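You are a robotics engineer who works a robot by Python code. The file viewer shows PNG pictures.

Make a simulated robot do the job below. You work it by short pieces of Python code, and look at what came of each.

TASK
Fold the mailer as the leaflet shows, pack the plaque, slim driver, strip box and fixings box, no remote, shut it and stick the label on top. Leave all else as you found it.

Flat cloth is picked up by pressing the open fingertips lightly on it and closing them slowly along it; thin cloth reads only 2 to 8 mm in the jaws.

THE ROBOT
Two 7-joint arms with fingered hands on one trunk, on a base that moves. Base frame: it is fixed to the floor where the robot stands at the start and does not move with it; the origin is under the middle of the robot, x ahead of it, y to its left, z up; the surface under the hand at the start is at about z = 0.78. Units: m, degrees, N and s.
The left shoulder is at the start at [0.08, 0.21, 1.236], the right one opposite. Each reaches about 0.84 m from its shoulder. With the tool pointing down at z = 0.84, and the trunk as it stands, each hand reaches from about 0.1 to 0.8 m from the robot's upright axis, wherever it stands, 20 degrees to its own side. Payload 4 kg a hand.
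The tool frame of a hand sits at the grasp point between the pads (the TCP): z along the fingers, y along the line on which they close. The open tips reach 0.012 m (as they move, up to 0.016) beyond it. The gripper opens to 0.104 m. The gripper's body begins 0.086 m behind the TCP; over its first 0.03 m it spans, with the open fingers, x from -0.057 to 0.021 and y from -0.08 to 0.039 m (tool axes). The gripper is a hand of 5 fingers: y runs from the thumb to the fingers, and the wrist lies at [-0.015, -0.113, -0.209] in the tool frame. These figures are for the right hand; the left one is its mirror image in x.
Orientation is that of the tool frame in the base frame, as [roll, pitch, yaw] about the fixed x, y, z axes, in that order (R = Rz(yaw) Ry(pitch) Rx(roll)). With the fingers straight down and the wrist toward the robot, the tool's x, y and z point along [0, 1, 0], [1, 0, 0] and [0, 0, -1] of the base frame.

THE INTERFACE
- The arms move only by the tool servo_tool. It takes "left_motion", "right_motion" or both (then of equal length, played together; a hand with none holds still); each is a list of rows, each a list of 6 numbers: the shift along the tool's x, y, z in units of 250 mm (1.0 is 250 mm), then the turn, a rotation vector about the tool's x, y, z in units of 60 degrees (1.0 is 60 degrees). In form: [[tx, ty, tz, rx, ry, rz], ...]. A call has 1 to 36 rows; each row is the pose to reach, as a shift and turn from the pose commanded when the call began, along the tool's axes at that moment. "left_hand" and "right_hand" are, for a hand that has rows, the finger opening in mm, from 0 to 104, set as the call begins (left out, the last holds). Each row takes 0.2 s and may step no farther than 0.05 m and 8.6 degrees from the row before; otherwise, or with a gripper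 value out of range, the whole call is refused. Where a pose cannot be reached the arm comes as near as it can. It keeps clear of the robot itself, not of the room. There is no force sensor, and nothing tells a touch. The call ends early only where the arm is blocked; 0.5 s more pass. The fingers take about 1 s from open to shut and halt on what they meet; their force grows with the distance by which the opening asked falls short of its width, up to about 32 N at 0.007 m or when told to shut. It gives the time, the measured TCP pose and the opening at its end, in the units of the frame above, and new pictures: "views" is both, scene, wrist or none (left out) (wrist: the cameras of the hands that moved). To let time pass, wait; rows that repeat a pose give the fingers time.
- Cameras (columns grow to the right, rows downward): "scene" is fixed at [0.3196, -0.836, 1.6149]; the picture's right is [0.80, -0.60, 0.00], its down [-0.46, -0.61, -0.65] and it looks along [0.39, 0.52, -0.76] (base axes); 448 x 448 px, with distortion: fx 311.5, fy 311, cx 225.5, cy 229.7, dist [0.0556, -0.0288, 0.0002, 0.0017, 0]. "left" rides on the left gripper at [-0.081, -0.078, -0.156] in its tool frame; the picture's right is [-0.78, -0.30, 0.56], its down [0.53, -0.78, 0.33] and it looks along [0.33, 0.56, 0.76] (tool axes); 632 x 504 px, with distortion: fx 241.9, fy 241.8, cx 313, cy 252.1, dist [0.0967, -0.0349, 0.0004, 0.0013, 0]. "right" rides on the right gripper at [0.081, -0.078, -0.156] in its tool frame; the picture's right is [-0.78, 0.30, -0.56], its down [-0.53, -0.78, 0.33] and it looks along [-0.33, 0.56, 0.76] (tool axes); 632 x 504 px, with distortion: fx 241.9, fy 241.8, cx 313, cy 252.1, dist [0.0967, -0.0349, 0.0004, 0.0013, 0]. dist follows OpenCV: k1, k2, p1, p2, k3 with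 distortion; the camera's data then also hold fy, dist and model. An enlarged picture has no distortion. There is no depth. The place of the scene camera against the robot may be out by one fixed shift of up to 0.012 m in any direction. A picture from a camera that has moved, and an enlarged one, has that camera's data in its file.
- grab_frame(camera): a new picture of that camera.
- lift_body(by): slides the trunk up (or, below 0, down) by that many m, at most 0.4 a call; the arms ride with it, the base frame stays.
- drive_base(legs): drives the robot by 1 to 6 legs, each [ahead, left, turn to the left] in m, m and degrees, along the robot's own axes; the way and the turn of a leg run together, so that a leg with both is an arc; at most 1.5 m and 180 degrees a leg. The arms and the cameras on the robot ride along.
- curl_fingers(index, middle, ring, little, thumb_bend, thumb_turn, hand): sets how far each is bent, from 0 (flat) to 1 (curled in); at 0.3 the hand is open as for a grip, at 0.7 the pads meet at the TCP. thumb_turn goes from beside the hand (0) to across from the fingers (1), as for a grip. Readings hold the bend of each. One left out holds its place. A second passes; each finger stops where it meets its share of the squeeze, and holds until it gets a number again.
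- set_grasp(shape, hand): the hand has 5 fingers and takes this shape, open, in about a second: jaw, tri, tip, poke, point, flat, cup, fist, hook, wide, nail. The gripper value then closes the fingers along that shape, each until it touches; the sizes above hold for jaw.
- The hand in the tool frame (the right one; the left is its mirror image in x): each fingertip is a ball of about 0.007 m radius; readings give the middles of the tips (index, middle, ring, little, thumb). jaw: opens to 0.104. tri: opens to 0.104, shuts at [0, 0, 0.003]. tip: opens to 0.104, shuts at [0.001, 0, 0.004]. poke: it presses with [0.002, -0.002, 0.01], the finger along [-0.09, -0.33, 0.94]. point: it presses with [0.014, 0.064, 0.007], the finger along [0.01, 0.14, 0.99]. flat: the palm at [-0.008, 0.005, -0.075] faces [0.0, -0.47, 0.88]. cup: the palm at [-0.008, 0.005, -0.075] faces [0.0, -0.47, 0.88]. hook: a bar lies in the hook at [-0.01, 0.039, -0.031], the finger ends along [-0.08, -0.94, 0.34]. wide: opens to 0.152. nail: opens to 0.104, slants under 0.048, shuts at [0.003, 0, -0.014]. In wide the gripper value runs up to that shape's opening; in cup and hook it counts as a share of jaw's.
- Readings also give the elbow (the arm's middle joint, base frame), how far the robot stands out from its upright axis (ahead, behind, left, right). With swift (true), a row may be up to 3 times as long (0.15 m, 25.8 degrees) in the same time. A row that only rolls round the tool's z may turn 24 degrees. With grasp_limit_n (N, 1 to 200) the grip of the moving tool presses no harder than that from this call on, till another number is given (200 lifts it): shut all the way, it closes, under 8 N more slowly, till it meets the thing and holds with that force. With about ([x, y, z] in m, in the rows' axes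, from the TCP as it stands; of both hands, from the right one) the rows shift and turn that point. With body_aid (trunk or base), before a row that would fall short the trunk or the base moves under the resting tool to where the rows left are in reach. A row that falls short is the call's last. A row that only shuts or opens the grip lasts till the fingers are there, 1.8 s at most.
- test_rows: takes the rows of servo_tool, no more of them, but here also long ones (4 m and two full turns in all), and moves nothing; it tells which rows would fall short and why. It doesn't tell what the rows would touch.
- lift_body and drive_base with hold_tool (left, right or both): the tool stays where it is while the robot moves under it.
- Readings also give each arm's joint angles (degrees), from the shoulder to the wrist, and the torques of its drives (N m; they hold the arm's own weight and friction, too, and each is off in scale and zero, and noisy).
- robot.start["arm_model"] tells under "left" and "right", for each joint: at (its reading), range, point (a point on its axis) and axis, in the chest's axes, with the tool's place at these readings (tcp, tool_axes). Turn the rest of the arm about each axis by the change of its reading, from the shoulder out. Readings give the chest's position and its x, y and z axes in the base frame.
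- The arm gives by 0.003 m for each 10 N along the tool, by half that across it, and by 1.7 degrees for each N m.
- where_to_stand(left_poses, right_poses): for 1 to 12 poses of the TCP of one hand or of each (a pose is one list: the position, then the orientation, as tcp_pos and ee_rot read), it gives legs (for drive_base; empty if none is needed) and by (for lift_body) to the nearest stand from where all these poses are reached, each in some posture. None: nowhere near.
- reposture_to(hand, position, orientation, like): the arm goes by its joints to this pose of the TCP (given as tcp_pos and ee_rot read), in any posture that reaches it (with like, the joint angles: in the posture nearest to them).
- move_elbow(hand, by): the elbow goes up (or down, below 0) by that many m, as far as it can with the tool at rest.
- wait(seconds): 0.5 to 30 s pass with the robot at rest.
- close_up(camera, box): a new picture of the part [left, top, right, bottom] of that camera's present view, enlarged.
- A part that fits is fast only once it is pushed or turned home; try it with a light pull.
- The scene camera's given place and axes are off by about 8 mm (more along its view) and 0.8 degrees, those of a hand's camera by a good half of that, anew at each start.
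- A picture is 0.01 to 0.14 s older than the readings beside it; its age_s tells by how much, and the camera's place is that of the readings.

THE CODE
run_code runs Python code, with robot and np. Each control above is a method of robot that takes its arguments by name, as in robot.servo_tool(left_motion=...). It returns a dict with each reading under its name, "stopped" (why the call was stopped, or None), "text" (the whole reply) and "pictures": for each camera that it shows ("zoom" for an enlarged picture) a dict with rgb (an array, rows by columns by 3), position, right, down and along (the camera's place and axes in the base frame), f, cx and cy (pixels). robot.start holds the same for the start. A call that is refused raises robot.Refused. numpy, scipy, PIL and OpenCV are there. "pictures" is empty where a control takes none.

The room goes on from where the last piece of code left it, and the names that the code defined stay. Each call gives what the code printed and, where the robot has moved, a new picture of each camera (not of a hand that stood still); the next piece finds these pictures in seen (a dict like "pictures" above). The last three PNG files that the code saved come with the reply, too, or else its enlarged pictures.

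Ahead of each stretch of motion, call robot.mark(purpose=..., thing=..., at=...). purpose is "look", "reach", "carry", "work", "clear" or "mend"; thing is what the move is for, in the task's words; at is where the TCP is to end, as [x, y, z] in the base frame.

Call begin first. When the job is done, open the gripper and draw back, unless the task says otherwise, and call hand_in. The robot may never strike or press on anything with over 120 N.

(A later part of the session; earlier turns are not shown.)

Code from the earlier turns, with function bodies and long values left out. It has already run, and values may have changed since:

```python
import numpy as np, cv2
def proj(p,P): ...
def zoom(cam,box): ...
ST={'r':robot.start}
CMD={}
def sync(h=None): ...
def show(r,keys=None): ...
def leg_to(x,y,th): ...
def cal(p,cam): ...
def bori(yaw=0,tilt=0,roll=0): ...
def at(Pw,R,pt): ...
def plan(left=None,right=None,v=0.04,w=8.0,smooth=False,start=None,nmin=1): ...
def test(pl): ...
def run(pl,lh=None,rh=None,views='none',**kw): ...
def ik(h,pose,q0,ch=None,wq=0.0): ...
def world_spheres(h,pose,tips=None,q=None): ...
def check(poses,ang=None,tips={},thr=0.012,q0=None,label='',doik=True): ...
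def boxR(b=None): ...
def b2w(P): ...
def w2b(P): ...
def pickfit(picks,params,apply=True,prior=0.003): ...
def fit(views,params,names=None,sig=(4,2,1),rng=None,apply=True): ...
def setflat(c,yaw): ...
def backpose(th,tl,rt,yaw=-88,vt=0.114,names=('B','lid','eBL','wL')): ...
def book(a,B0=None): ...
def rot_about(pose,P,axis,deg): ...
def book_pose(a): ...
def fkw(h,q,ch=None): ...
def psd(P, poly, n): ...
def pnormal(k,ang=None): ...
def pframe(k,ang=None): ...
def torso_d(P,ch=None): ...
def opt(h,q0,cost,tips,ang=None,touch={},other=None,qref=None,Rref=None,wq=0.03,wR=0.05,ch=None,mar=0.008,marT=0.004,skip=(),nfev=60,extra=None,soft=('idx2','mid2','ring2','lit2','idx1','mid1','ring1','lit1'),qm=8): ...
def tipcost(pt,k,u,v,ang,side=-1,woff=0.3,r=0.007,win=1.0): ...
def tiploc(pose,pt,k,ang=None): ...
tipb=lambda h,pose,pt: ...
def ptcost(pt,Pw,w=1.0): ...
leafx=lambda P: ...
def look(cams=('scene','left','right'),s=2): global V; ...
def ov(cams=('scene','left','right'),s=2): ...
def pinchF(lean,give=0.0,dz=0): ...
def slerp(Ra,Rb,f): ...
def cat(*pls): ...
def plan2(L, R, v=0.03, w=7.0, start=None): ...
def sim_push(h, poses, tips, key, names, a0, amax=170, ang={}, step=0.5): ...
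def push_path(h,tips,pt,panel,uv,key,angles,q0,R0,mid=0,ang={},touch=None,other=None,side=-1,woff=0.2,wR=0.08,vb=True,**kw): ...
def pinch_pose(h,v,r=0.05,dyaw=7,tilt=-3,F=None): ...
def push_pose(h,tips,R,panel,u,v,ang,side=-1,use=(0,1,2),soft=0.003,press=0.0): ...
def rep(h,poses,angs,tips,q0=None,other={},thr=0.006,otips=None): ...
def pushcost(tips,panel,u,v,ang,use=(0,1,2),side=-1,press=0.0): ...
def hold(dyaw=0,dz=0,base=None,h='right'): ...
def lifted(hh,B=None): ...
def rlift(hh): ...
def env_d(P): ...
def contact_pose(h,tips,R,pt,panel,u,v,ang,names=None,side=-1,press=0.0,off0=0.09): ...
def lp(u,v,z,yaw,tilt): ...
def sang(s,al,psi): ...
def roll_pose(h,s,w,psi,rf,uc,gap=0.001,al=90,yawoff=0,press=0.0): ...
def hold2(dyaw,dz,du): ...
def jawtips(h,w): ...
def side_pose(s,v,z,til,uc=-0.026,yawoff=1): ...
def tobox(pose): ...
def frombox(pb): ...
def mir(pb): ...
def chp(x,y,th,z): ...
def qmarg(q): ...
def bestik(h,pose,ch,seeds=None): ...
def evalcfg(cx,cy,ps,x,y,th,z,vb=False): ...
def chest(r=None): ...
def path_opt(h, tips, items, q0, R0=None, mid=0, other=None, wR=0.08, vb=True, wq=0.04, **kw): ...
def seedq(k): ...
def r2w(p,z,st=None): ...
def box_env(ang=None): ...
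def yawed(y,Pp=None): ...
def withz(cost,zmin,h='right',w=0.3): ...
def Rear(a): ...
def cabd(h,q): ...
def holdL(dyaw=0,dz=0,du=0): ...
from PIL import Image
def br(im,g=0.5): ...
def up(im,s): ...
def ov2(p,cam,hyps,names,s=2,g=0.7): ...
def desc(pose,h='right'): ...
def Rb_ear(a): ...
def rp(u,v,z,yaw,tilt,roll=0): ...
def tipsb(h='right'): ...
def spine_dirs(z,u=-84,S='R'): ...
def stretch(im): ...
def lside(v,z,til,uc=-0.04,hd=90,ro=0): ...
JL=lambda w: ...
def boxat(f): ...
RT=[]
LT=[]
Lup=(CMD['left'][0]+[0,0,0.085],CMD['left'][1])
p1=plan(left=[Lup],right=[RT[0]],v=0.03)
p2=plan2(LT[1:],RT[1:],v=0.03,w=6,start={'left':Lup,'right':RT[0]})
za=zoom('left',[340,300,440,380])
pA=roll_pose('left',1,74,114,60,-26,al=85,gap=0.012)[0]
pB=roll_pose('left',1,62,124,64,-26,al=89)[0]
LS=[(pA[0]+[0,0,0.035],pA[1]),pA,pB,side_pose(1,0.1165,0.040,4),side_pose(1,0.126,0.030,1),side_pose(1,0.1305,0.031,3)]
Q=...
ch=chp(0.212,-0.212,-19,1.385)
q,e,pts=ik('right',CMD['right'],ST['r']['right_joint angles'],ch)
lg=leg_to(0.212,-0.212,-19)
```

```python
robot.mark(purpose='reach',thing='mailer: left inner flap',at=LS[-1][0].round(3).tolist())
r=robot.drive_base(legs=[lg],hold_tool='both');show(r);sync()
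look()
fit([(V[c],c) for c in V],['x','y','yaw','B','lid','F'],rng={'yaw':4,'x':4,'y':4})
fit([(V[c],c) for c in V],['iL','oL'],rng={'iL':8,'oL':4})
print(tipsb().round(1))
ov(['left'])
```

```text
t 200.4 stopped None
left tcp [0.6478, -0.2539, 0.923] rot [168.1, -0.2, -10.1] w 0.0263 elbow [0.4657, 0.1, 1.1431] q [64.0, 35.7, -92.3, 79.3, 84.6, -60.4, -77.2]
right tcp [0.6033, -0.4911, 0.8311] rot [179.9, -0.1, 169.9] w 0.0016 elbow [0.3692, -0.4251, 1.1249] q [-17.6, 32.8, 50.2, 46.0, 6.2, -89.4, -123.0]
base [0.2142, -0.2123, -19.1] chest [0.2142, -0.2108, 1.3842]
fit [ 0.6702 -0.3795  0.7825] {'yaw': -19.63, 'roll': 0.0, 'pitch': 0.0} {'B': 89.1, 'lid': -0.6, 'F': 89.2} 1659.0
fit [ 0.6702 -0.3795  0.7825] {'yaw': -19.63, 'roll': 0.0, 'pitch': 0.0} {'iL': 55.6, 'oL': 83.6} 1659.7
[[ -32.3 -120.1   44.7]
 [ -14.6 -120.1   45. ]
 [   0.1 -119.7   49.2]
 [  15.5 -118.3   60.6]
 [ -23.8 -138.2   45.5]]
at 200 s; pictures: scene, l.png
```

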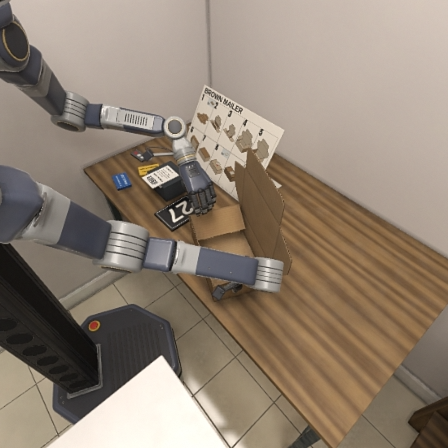

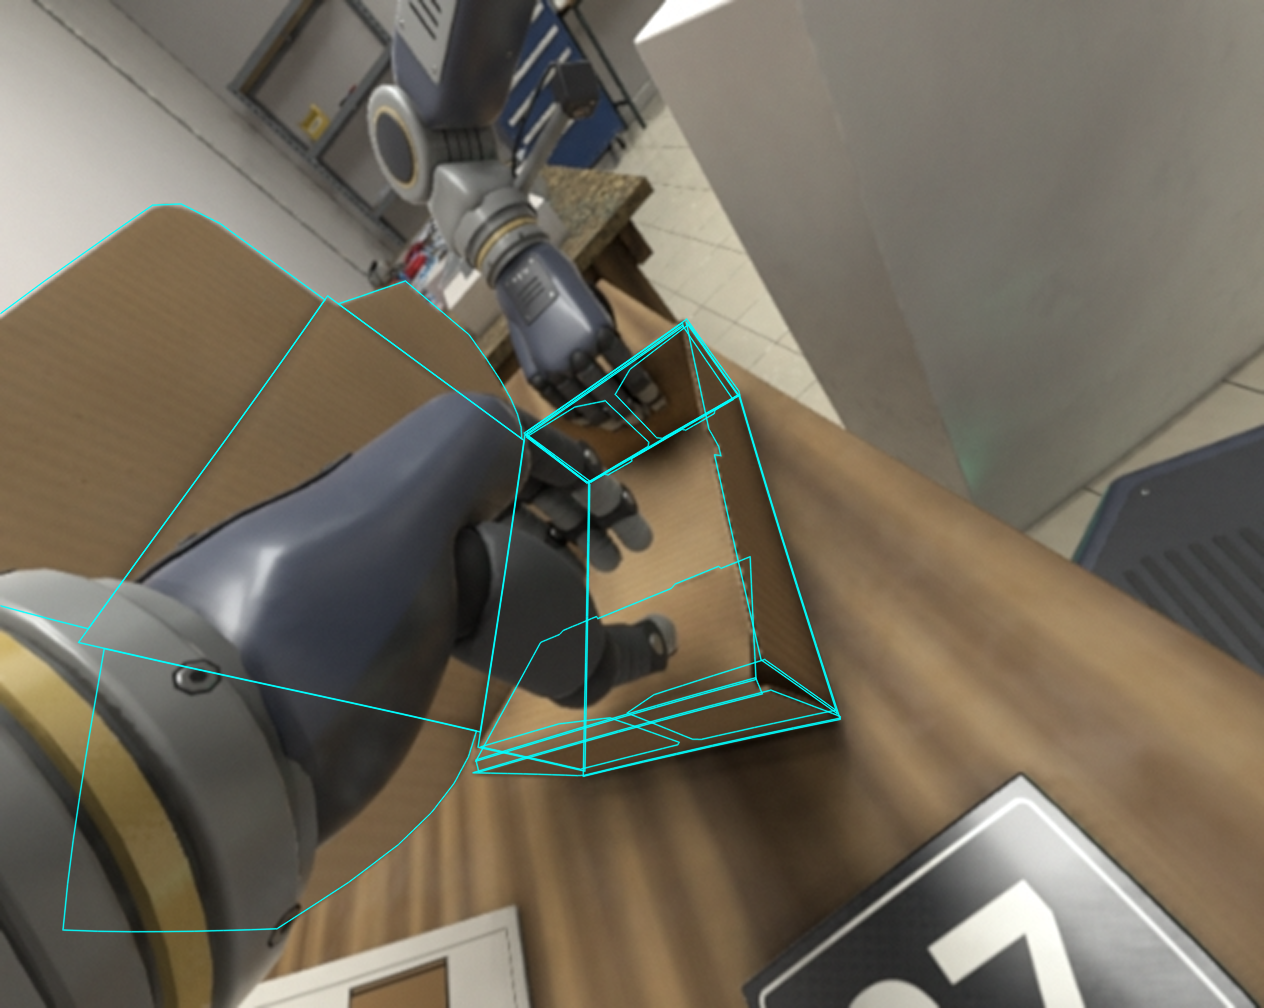

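```python
setflat([0.671,-0.3797],-19.6)
LA=side_pose(1,0.119,0.115,12);LB=side_pose(1,0.117,0.058,12);LC=side_pose(1,0.113,0.047,10);LD=side_pose(1,0.1175,0.037,4);LE=side_pose(1,0.126,0.028,1)
Q={}
for p,w,a in zip((LA,LB,LC,LD,LE),(80,80,58,40,20),({},{},{'oL':89,'sL':68,'iL':62},{'oL':90,'sL':78,'iL':72},{'oL':90,'sL':85,'iL':84})):
    Q=check({'left':p},a,{'left':JL(w)},0.008,Q)
p0=(CMD['left'][0]*0.3+LA[0]*0.7+[0,0,0.012],LA[1])
r=run(plan(left=[p0,LA,LB],v=0.018,w=5),lh=80)
robot.mark(purpose='mend',thing='mailer: left inner flap, tabs back into the slots',at=LE[0].round(3).tolist())
r=run(plan(left=[LC,LD],v=0.009,w=4),lh=42)
r=run(plan(left=[LE],v=0.006,w=4,nmin=3),lh=20)
print(tipsb('left').round(1))
zb=zoom('right',[320,60,460,172]);za=zoom('left',[230,200,370,312])
Image.fromarray(np.hstack([br(za['rgb'],.7),br(zb['rgb'],.7)])).save('a.png')
```

```text
l q[45, 42, -81, 59, 96, -66, -92] el[0.52, 0.07, 1.16]
 l q[38, 39, -78, 45, 99, -63, -103] el[0.53, 0.04, 1.15]; l.mid2-iL 1
 l q[36, 39, -78, 44, 98, -61, -103] el[0.53, 0.03, 1.15]; l.mid2-iL -3
 l q[35, 40, -82, 46, 94, -57, -96] el[0.53, 0.03, 1.15]; l.th1-oL 5; l.mid2-iL 0
 l q[34, 41, -83, 45, 92, -56, -95] el[0.54, 0.03, 1.15]; l.th1-eFL 7; l.th1-oL 4; l.mid2-iL -0
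t 202.2 stopped None
left tcp [0.686, -0.2599, 0.8437] rot [168.0, 0.0, -18.4] w 0.0812 elbow [0.5239, 0.0426, 1.1492] q [38.7, 38.6, -78.2, 45.8, 98.8, -62.6, -103.2]
right tcp [0.6037, -0.4911, 0.8311] rot [-180.0, -0.2, 169.9] w 0.0016 elbow [0.3721, -0.424, 1.1257] q [-17.5, 32.9, 50.1, 45.8, 6.1, -89.3, -123.0]
base [0.2141, -0.2123, -19.1] chest [0.2156, -0.2124, 1.3852]
 err left [-0.   0.1 -0.7] 0.2 tau [-0.08, 8.43, 2.15, 3.47, 1.18, -0.14, 0.02]
["left joints allow a turn about the tool's z of: [70.0, -150.0]"]
t 203.3 stopped None
left tcp [0.6866, -0.261, 0.8227] rot [176.0, 0.1, -18.5] w 0.0548 elbow [0.5316, 0.0326, 1.1543] q [35.5, 39.4, -81.4, 46.5, 92.3, -57.3, -95.8]
right tcp [0.6034, -0.4911, 0.831] rot [-179.9, -0.3, 169.8] w 0.0018 elbow [0.3729, -0.4239, 1.128] q [-17.5, 32.9, 50.1, 45.6, 6.0, -89.4, -123.0]
base [0.2141, -0.2123, -19.1] chest [0.2153, -0.2125, 1.3852]
 err left [ 0.6 -1.  -0.8] 0.14 tau [-0.31, 9.18, 2.09, 3.26, 0.89, -0.03, 0.02]
["left joints allow a turn about the tool's z of: [50.0, -230.0]"]
t 204.5 stopped None
left tcp [0.6875, -0.251, 0.8152] rot [178.8, -0.1, -18.4] w 0.033 elbow [0.5342, 0.0328, 1.1505] q [35.5, 39.5, -82.4, 46.2, 90.3, -56.2, -94.5]
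right tcp [0.6037, -0.4911, 0.8311] rot [-179.9, -0.2, 169.9] w 0.0019 elbow [0.3726, -0.4253, 1.1286] q [-17.6, 32.8, 50.1, 45.8, 6.1, -89.3, -123.0]
base [0.2141, -0.2123, -19.1] chest [0.2155, -0.2124, 1.3852]
 err left [-1.3  1.2  0.7] 0.3 tau [-0.36, 9.09, 2.39, 2.87, 0.81, -0.06, 0.02]
["left joints allow a turn about the tool's z of: [50.0, -220.0]"]
[[-32.8 104.4  30.1]
 [-16.  105.1  30.4]
 [  0.6  98.3  33. ]
 [ 14.  105.4  45.3]
 [-29.  144.3  31.3]]
at 205 s; pictures: scene, left, a.png
```

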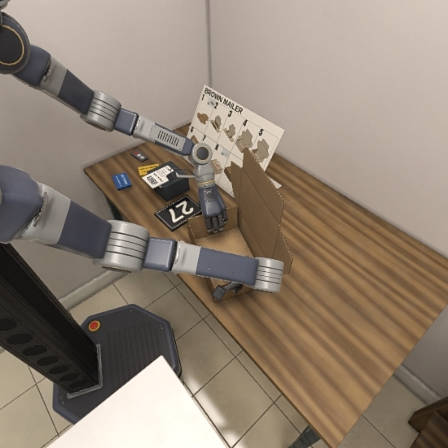

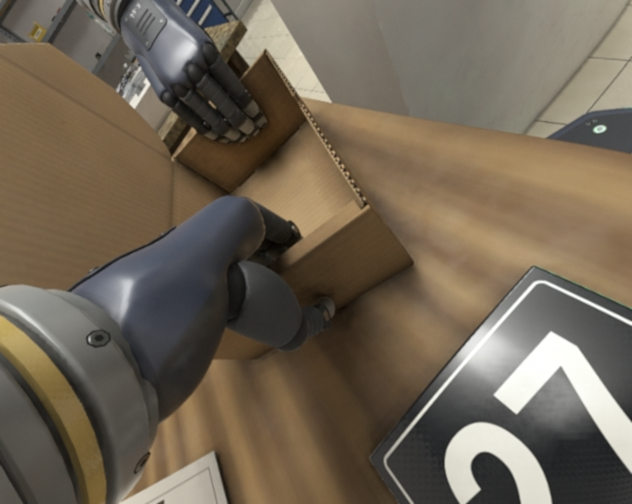

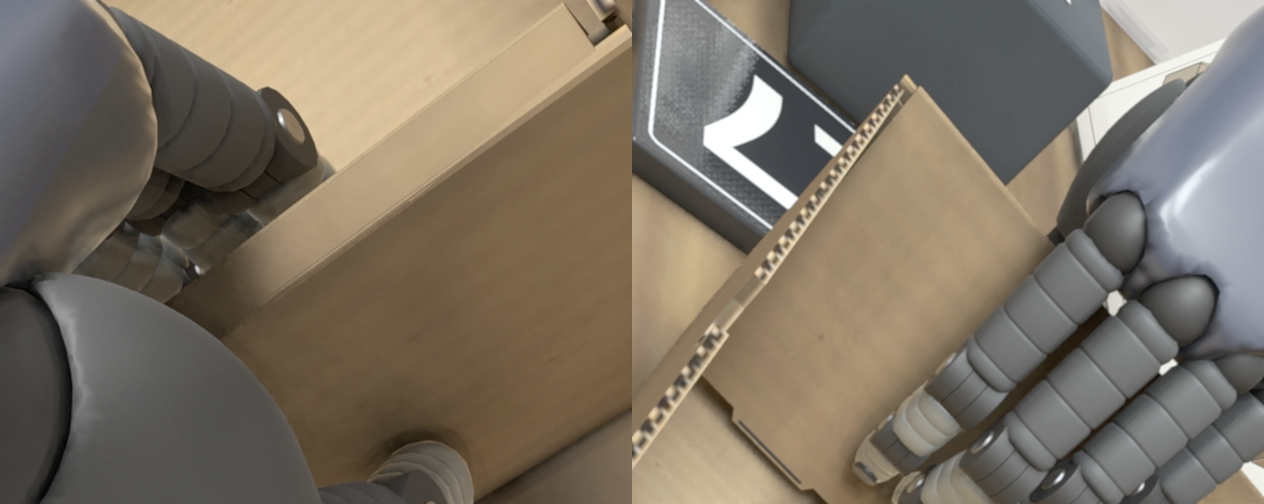

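```python
r=run(plan(left=[side_pose(1,0.130,0.030,2),side_pose(1,0.131,0.0325,7)],v=0.002,w=1.5,nmin=5),lh=0,grasp_limit_n=32)
print(tipsb('left').round(1))
zb=zoom('right',[330,135,390,183]);za=zoom('left',[335,175,405,231])
Image.fromarray(np.hstack([br(za['rgb'],.7),br(zb['rgb'],.7)])).save('a.png')
```

```text
t 207.0 stopped None
left tcp [0.6897, -0.2466, 0.8191] rot [173.0, -0.1, -18.9] w 0.01 elbow [0.5255, 0.0351, 1.1485] q [36.4, 38.6, -78.5, 42.8, 95.3, -60.3, -103.0]
right tcp [0.6037, -0.4912, 0.8313] rot [180.0, -0.1, 170.0] w 0.0021 elbow [0.3726, -0.4253, 1.1286] q [-17.5, 32.9, 50.1, 45.8, 6.1, -89.4, -123.1]
base [0.2141, -0.2123, -19.1] chest [0.2155, -0.2123, 1.3852]
 err left [-0.9  0.5  0.1] 0.32 tau [-0.82, 9.64, 2.51, 3.53, 1.64, -0.16, 0.11]
["left joints allow a turn about the tool's z of: [50.0, -150.0]"]
[[-34.4 120.2  34.7]
 [-14.9 121.   33.8]
 [  0.  116.7  39.4]
 [ 15.6 121.7  49.9]
 [-28.3 138.3  34.9]]
at 207 s; pictures: scene, left, a.png
```

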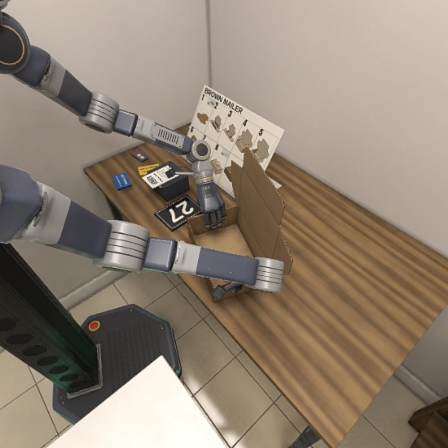

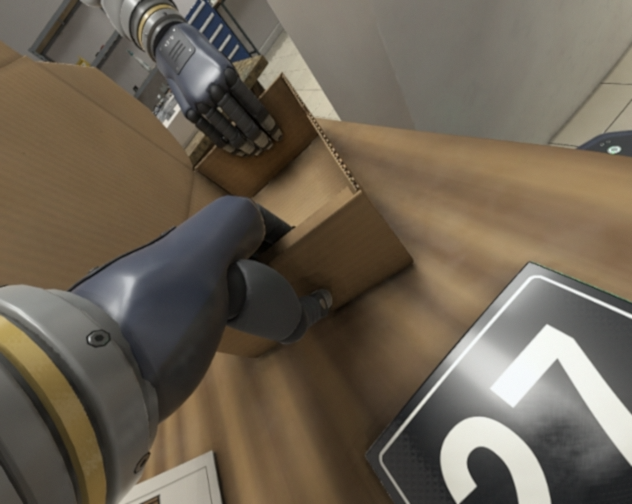

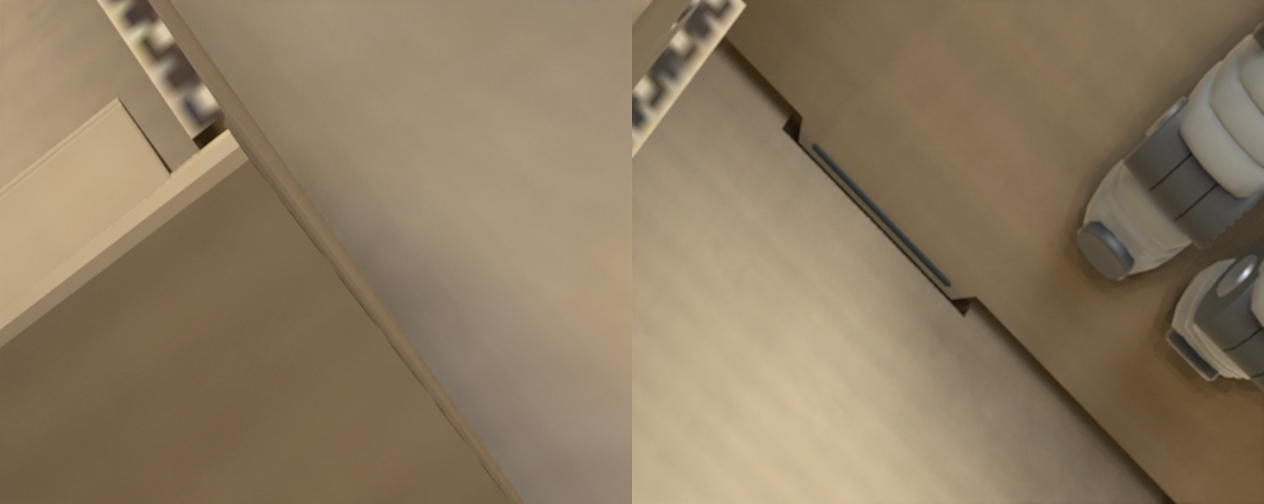

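```python
r=run(plan(left=[side_pose(1,0.131,0.028,1),side_pose(1,0.131,0.018,-6)],v=0.003,w=2.5,nmin=5))
print(tipsb('left').round(1))
zb=zoom('right',[330,135,390,183]);za=zoom('left',[280,105,340,153])
Image.fromarray(up(br(zb['rgb'],.7),2)).save('a.png');Image.fromarray(br(za['rgb'],.6)).save('b.png')
```

```text
t 208.6 stopped None
left tcp [0.6888, -0.2488, 0.8136] rot [-174.6, -0.1, -18.7] w 0.0093 elbow [0.5469, 0.0318, 1.1621] q [33.6, 42.0, -87.1, 48.4, 85.3, -53.7, -85.6]
right tcp [0.6027, -0.4912, 0.8324] rot [-179.9, -0.1, 169.9] w 0.0021 elbow [0.3727, -0.4212, 1.1273] q [-17.3, 33.0, 50.1, 45.3, 6.0, -89.1, -123.0]
base [0.2141, -0.2123, -19.1] chest [0.2127, -0.2111, 1.3858]
 err left [-1.5 -0.8  9.1] 0.62 tau [-0.69, 5.09, 0.51, 0.44, -0.67, 0.98, -0.13]
["left joints allow a turn about the tool's z of: [40.0, -190.0]"]
[[-28.5 119.9  29.3]
 [-17.1 119.6  25.9]
 [ -0.4 119.6  32.1]
 [ 15.3 119.6  41.7]
 [-27.4 137.5  30.8]]
at 209 s; pictures: scene, left, a.png, b.png
```

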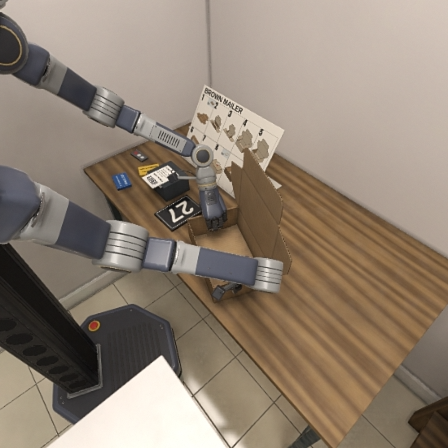

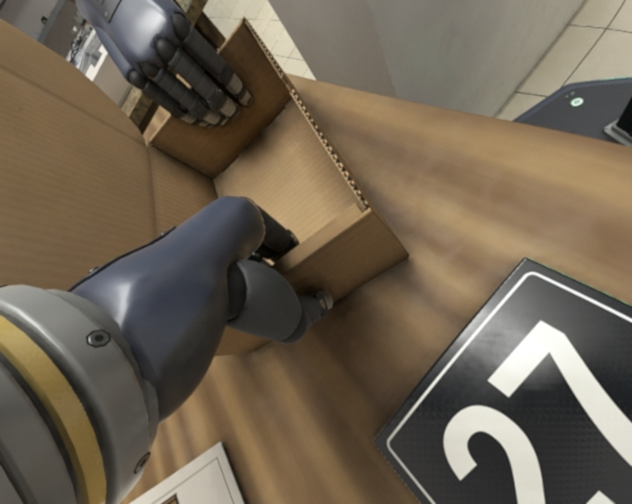

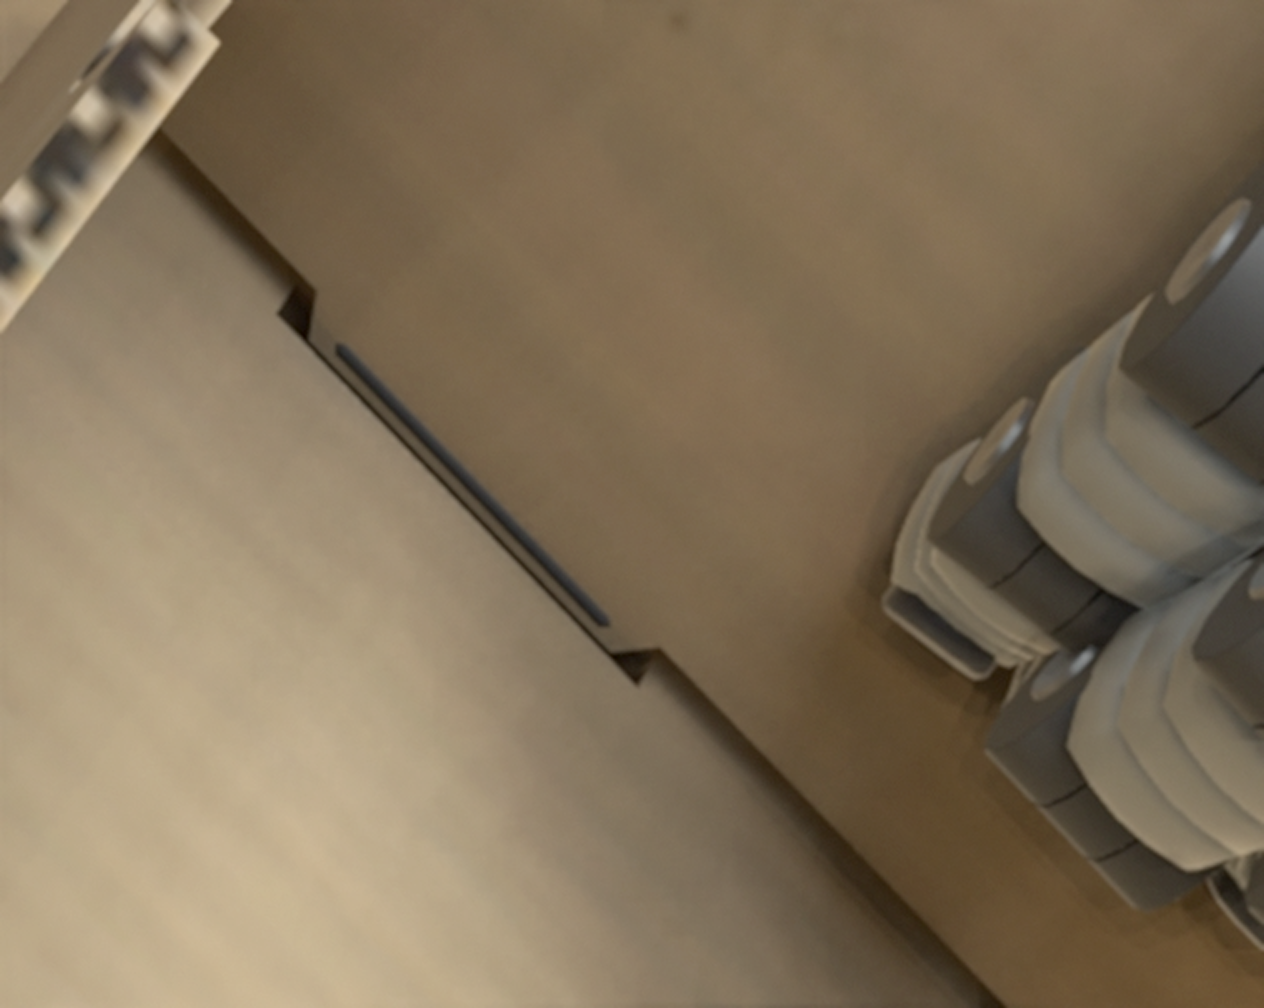

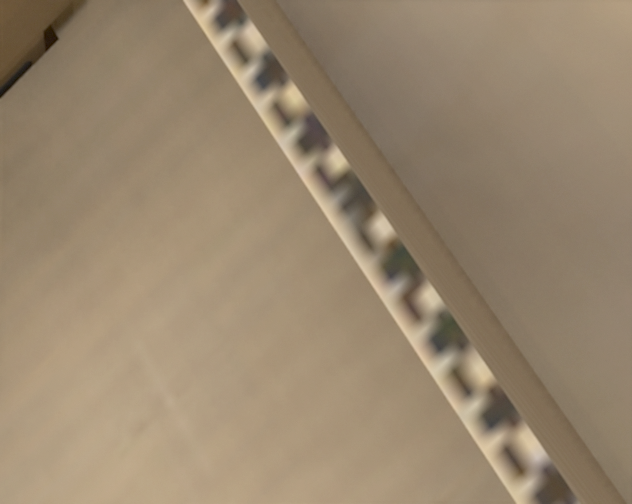

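```python
look()
def zat(cam,Pb,w=60):
    uv,_=proj(cal(V[cam],cam),b2w(Pb));h_=w*0.8 if cam!='scene' else w
    return zoom(cam,[uv[0]-w/2,uv[1]-h_/2,uv[0]+w/2,uv[1]+h_/2])
z1=zat('left',[-0.046,-0.126,0.002],56);z2=zat('left',[0.046,-0.126,0.002],56)
Image.fromarray(up(br(z1['rgb'],.6),2)).save('a.png');Image.fromarray(up(br(z2['rgb'],.6),2)).save('b.png')
print(w2b(V['left']['position']),w2b(V['right']['position']))
z3=zat('left',[-0.084,0.130,0.088],50);Image.fromarray(up(br(z3['rgb'],.7),2)).save('c.png')
```

```text
[-0.1103  0.1904  0.1917] [-0.0931 -0.218   0.2071]
at 209 s; pictures: a.png, b.png, c.png
```

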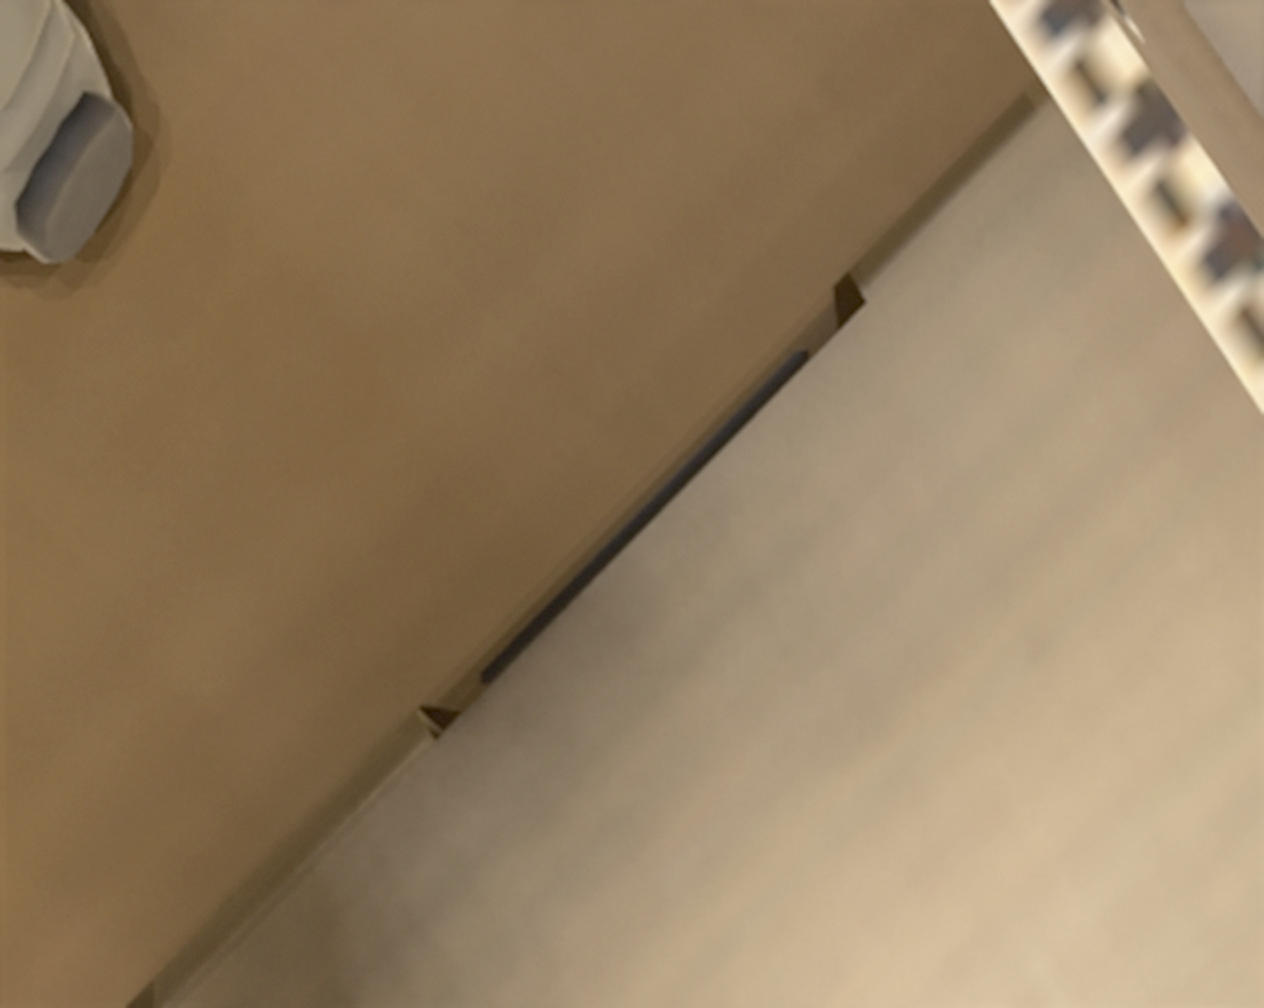

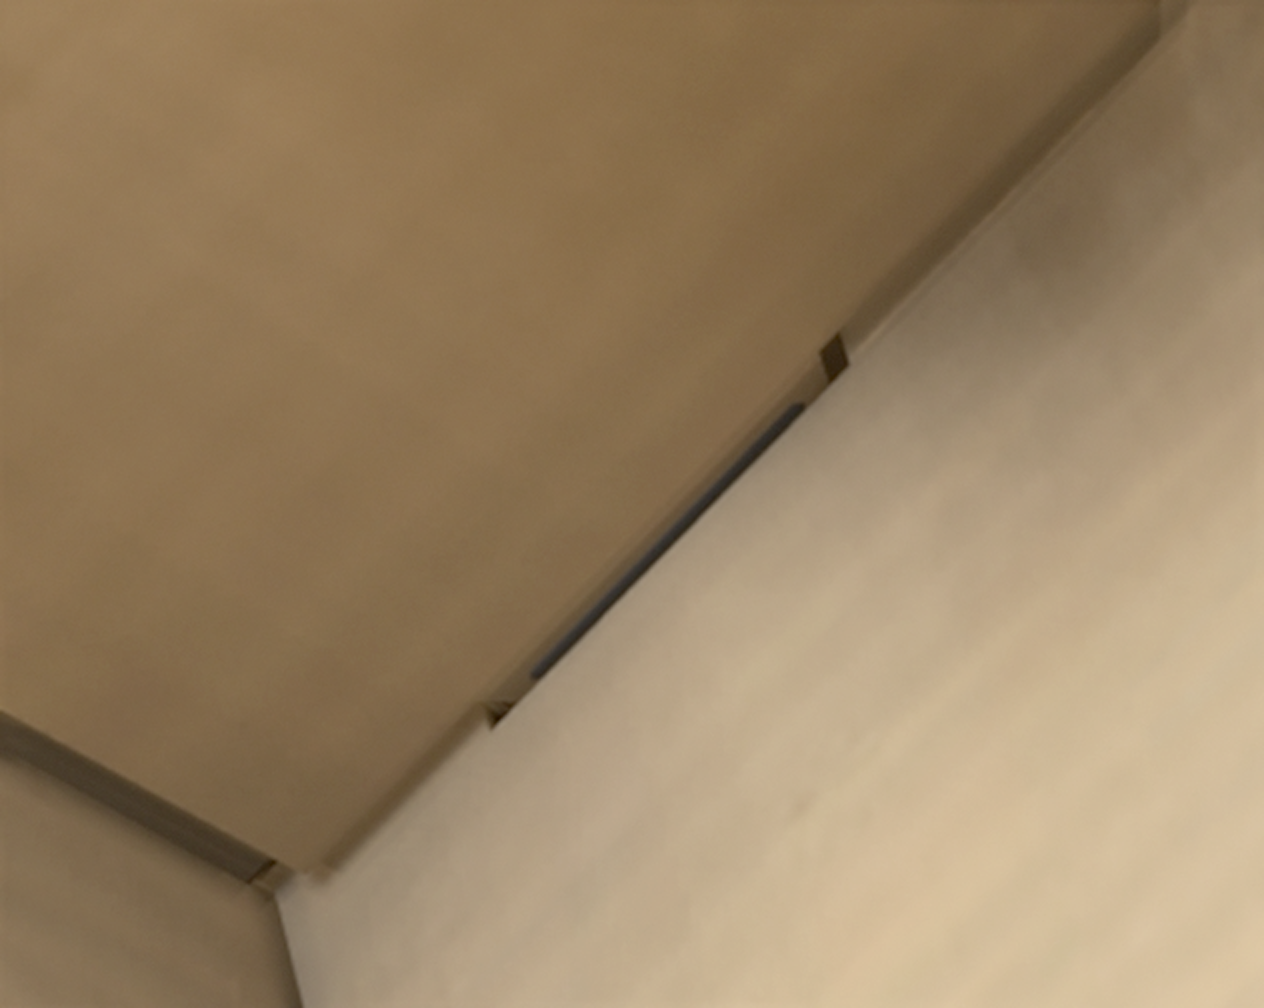

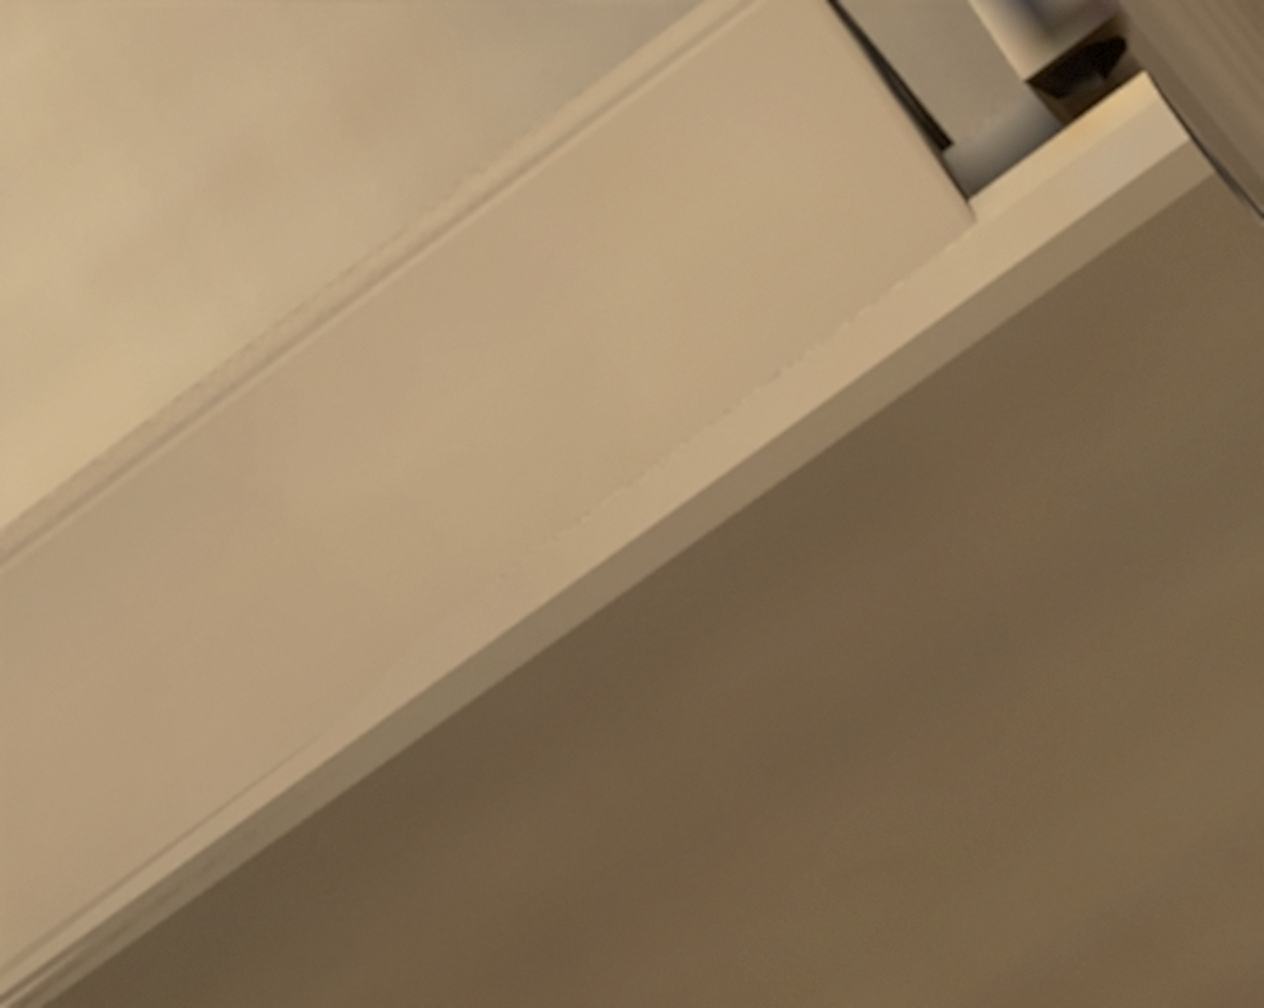

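```python
r=run(plan(left=[side_pose(1,0.130,0.013,-3)],v=0.003,w=2.5,nmin=4),lh=0,grasp_limit_n=8)
print(tipsb('left').round(1))
zb=zoom('right',[330,135,390,183])
Image.fromarray(up(br(zb['rgb'],.7),2)).save('a.png')
```

```text
t 209.9 stopped None
left tcp [0.6901, -0.25, 0.8032] rot [-177.0, -0.3, -18.5] w 0.0111 elbow [0.5412, 0.0252, 1.1561] q [33.0, 40.6, -84.6, 45.1, 88.2, -53.7, -91.0]
right tcp [0.6048, -0.4922, 0.8311] rot [-179.9, -0.1, 169.9] w 0.0017 elbow [0.3727, -0.4212, 1.1273] q [-17.4, 33.0, 50.1, 45.6, 6.1, -89.3, -123.0]
base [0.2141, -0.2124, -19.1] chest [0.2144, -0.2121, 1.3852]
 err left [ 0.1 -1.3  3.7] 0.32 tau [-0.77, 6.14, 1.16, 1.3, 0.12, 0.1, -0.01]
["left joints allow a turn about the tool's z of: [40.0, -200.0]"]
[[-31.  118.6  17.4]
 [-14.4 119.2  17. ]
 [  2.8 118.8  21.3]
 [ 15.8 120.7  33.4]
 [-26.8 138.4  19.3]]
at 210 s; pictures: scene, left, a.png
```

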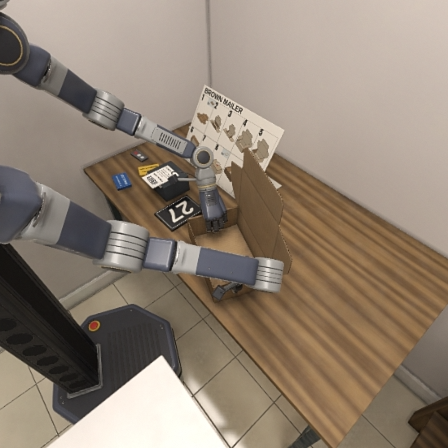

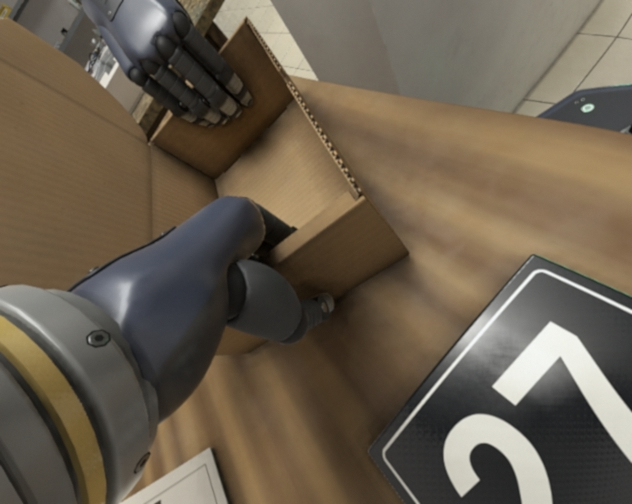

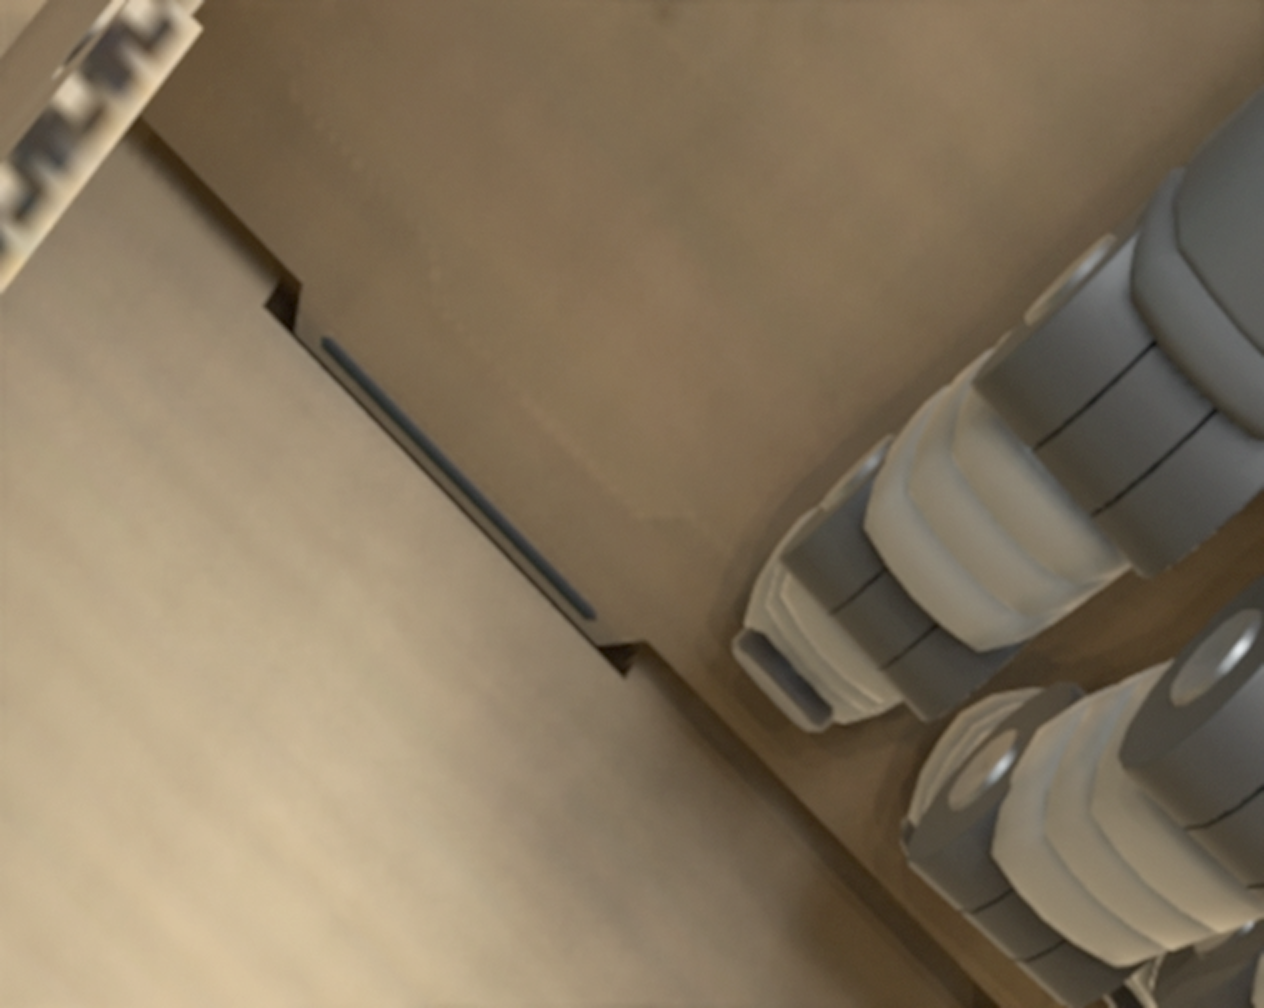

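```python
for til,z in ((8,0.016),(14,0.016),(14,0.004),(14,-0.012),(18,0.018),(18,-0.012)):
    p=side_pose(1,0.130,z,til);q,e,pts=ik('left',p,ST['r']['left_joint angles'])
    S,N=world_spheres('left',p,np.array(ST['r']['left_fingertips']));c=np.array([w2b(s[:3]) for s in S])
    d=np.hypot(c[:,1]-0.128,c[:,2]-0.0905)-S[:,3]-0.0015;o=np.argsort(d)[:1]
    print(til,z,q.round(),round(e,4),[(str(N[i]),round(d[i]*1000,1),((c[i,1:]-[0.128,0.0905])*1000).round()) for i in o],[(k,round(d[N==k].min()*1000,1)) for k in ('idx0','mid0','ring0','lit0')])
t=test({'left':[side_pose(1,0.130,0.016,14),side_pose(1,0.130,-0.015,14)]})
```

```text
8 0.016 [  31.   39.  -76.   35.  101.  -60. -109.] 0.0 [('lit0', np.float64(-2.0), array([-9., -0.]))] [('idx0', np.float64(5.5)), ('mid0', np.float64(9.1)), ('ring0', np.float64(5.9)), ('lit0', np.float64(-2.0))]
14 0.016 [  29.   39.  -71.   27.  107.  -65. -118.] 0.0 [('lit0', np.float64(-9.6), array([-1.,  1.]))] [('idx0', np.float64(-2.2)), ('mid0', np.float64(2.0)), ('ring0', np.float64(-1.0)), ('lit0', np.float64(-9.6))]
14 0.004 [  25.   39.  -69.   21.  109.  -65. -122.] 0.0 [('palm', np.float64(-10.9), array([1., 4.]))] [('idx0', np.float64(-5.6)), ('mid0', np.float64(-2.9)), ('ring0', np.float64(-6.2)), ('lit0', np.float64(-7.8))]
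14 -0.012 [  17.   41.  -65.   10.  114.  -66. -129.] 0.0001 [('palm', np.float64(-4.4), array([  4., -10.]))] [('idx0', np.float64(4.1)), ('mid0', np.float64(6.4)), ('ring0', np.float64(5.9)), ('lit0', np.float64(2.9))]
18 0.018 [  26.   39.  -68.   21.  111.  -69. -124.] 0.0 [('lit0', np.float64(-6.2), array([ 2., -4.]))] [('idx0', np.float64(-5.6)), ('mid0', np.float64(-1.5)), ('ring0', np.float64(-4.6)), ('lit0', np.float64(-6.2))]
18 -0.012 [  13.   42.  -61.    2.  118.  -71. -136.] 0.0092 [('palm', np.float64(-1.6), array([  7., -12.]))] [('idx0', np.float64(3.0)), ('mid0', np.float64(4.1)), ('ring0', np.float64(4.9)), ('lit0', np.float64(5.3))]
every row is in reach
left fingertips at the last pose, as now bent (base frame): [[0.68, -0.255, 0.771], [0.696, -0.261, 0.771], [0.712, -0.266, 0.776], [0.727, -0.265, 0.785], [0.691, -0.238, 0.767]]
at 210 s; pictures: scene
```

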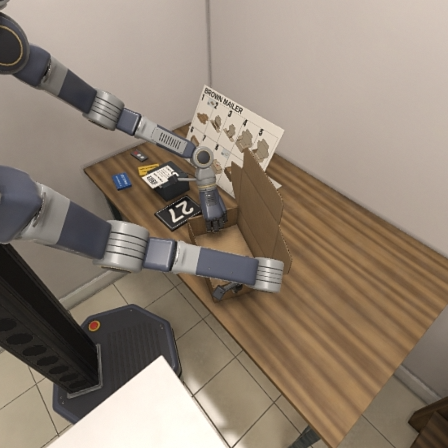

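```python
TH40=JL(36)[4]
def thp(z,v=0.1262,u=-0.02): return at(b2w([u,v,z]),bori(-89,0,0),TH40)
robot.mark(purpose='work',thing='mailer: left inner flap, pressed home',at=thp(0.098)[0].round(3).tolist())
pl=plan(left=[side_pose(1,0.1287,0.02,-2),side_pose(1,0.1287,0.10,0),side_pose(1,0.118,0.112,0),thp(0.112),thp(0.100)],v=0.022,w=4)
r=run(pl,lh=36,grasp_limit_n=32)
print(tipsb('left').round(1))
zb=zoom('right',[330,135,390,183]);look();za=zat('left',[-0.02,0.128,0.09],70)
Image.fromarray(np.hstack([br(zb['rgb'],.7),br(za['rgb'],.7)])).save('a.png')
```

```text
t 212.0 stopped None
left tcp [0.6841, -0.2787, 0.8855] rot [-179.9, 0.0, -18.6] w 0.0353 elbow [0.5513, 0.0517, 1.173] q [38.4, 45.5, -87.3, 61.9, 86.0, -58.3, -76.7]
right tcp [0.6025, -0.4913, 0.8322] rot [-179.9, -0.1, 169.9] w 0.0018 elbow [0.3715, -0.4263, 1.1266] q [-17.8, 32.7, 50.2, 46.2, 6.2, -89.5, -122.9]
base [0.2141, -0.2123, -19.1] chest [0.2161, -0.2116, 1.384]
 err left [-2.1  0.   0.3] 0.1 tau [-0.06, 8.74, 2.61, 3.65, 1.11, 0.17, 0.0]
["left joints allow a turn about the tool's z of: [100.0, -240.0]"]
[[-26.8  75.4  98.5]
 [-10.6  74.9  99. ]
 [  7.   74.6 103.5]
 [ 20.5  73.7 115.5]
 [-21.8 124.5 100.2]]
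at 212 s; pictures: scene, left, a.png
```

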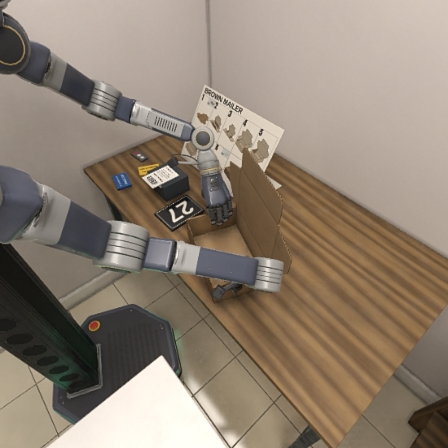

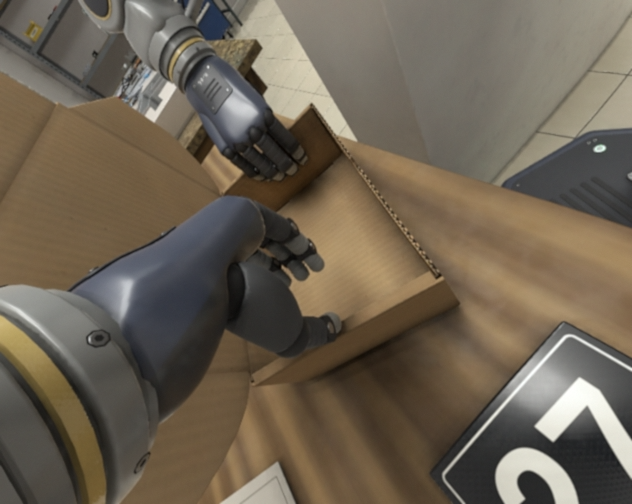

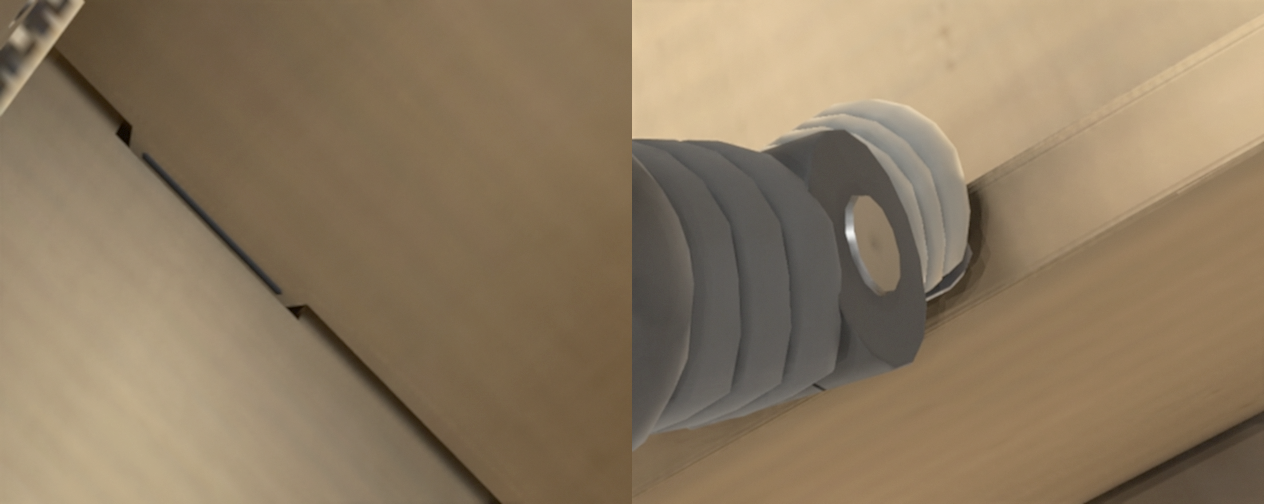

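```python
r=run(plan(left=[thp(0.0995,0.128),thp(0.084,0.128)],v=0.005,w=4,nmin=4))
print(tipsb('left').round(1),r['left_fingertips'][4])
zb=zoom('right',[330,135,390,183]);look();za=zat('left',[-0.02,0.128,0.09],70)
Image.fromarray(np.hstack([br(zb['rgb'],.7),br(za['rgb'],.7)])).save('a.png')
```

```text
t 213.3 stopped None
left tcp [0.6863, -0.2793, 0.8829] rot [-179.0, -0.1, -18.3] w 0.0379 elbow [0.5525, 0.0479, 1.1769] q [37.2, 45.5, -86.9, 60.6, 85.4, -57.9, -76.5]
right tcp [0.6025, -0.4918, 0.8316] rot [-179.9, -0.1, 169.8] w 0.0021 elbow [0.3728, -0.4268, 1.1292] q [-17.3, 33.1, 50.1, 45.4, 6.0, -89.2, -122.9]
base [0.2141, -0.2123, -19.1] chest [0.2118, -0.2105, 1.3848]
 err left [-0.5 -2.3 13.7] 1.05 tau [-1.17, 2.06, -1.31, -2.15, -1.87, 0.27, -0.28]
["left joints allow a turn about the tool's z of: [80.0, -230.0]"]
[[-24.4  75.6  95.5]
 [ -8.2  75.2  96. ]
 [  9.4  75.  100.5]
 [ 22.9  73.9 112.5]
 [-21.  125.3  98.5]] [-0.0012, -0.0256, 0.0023]
at 213 s; pictures: scene, left, a.png
```

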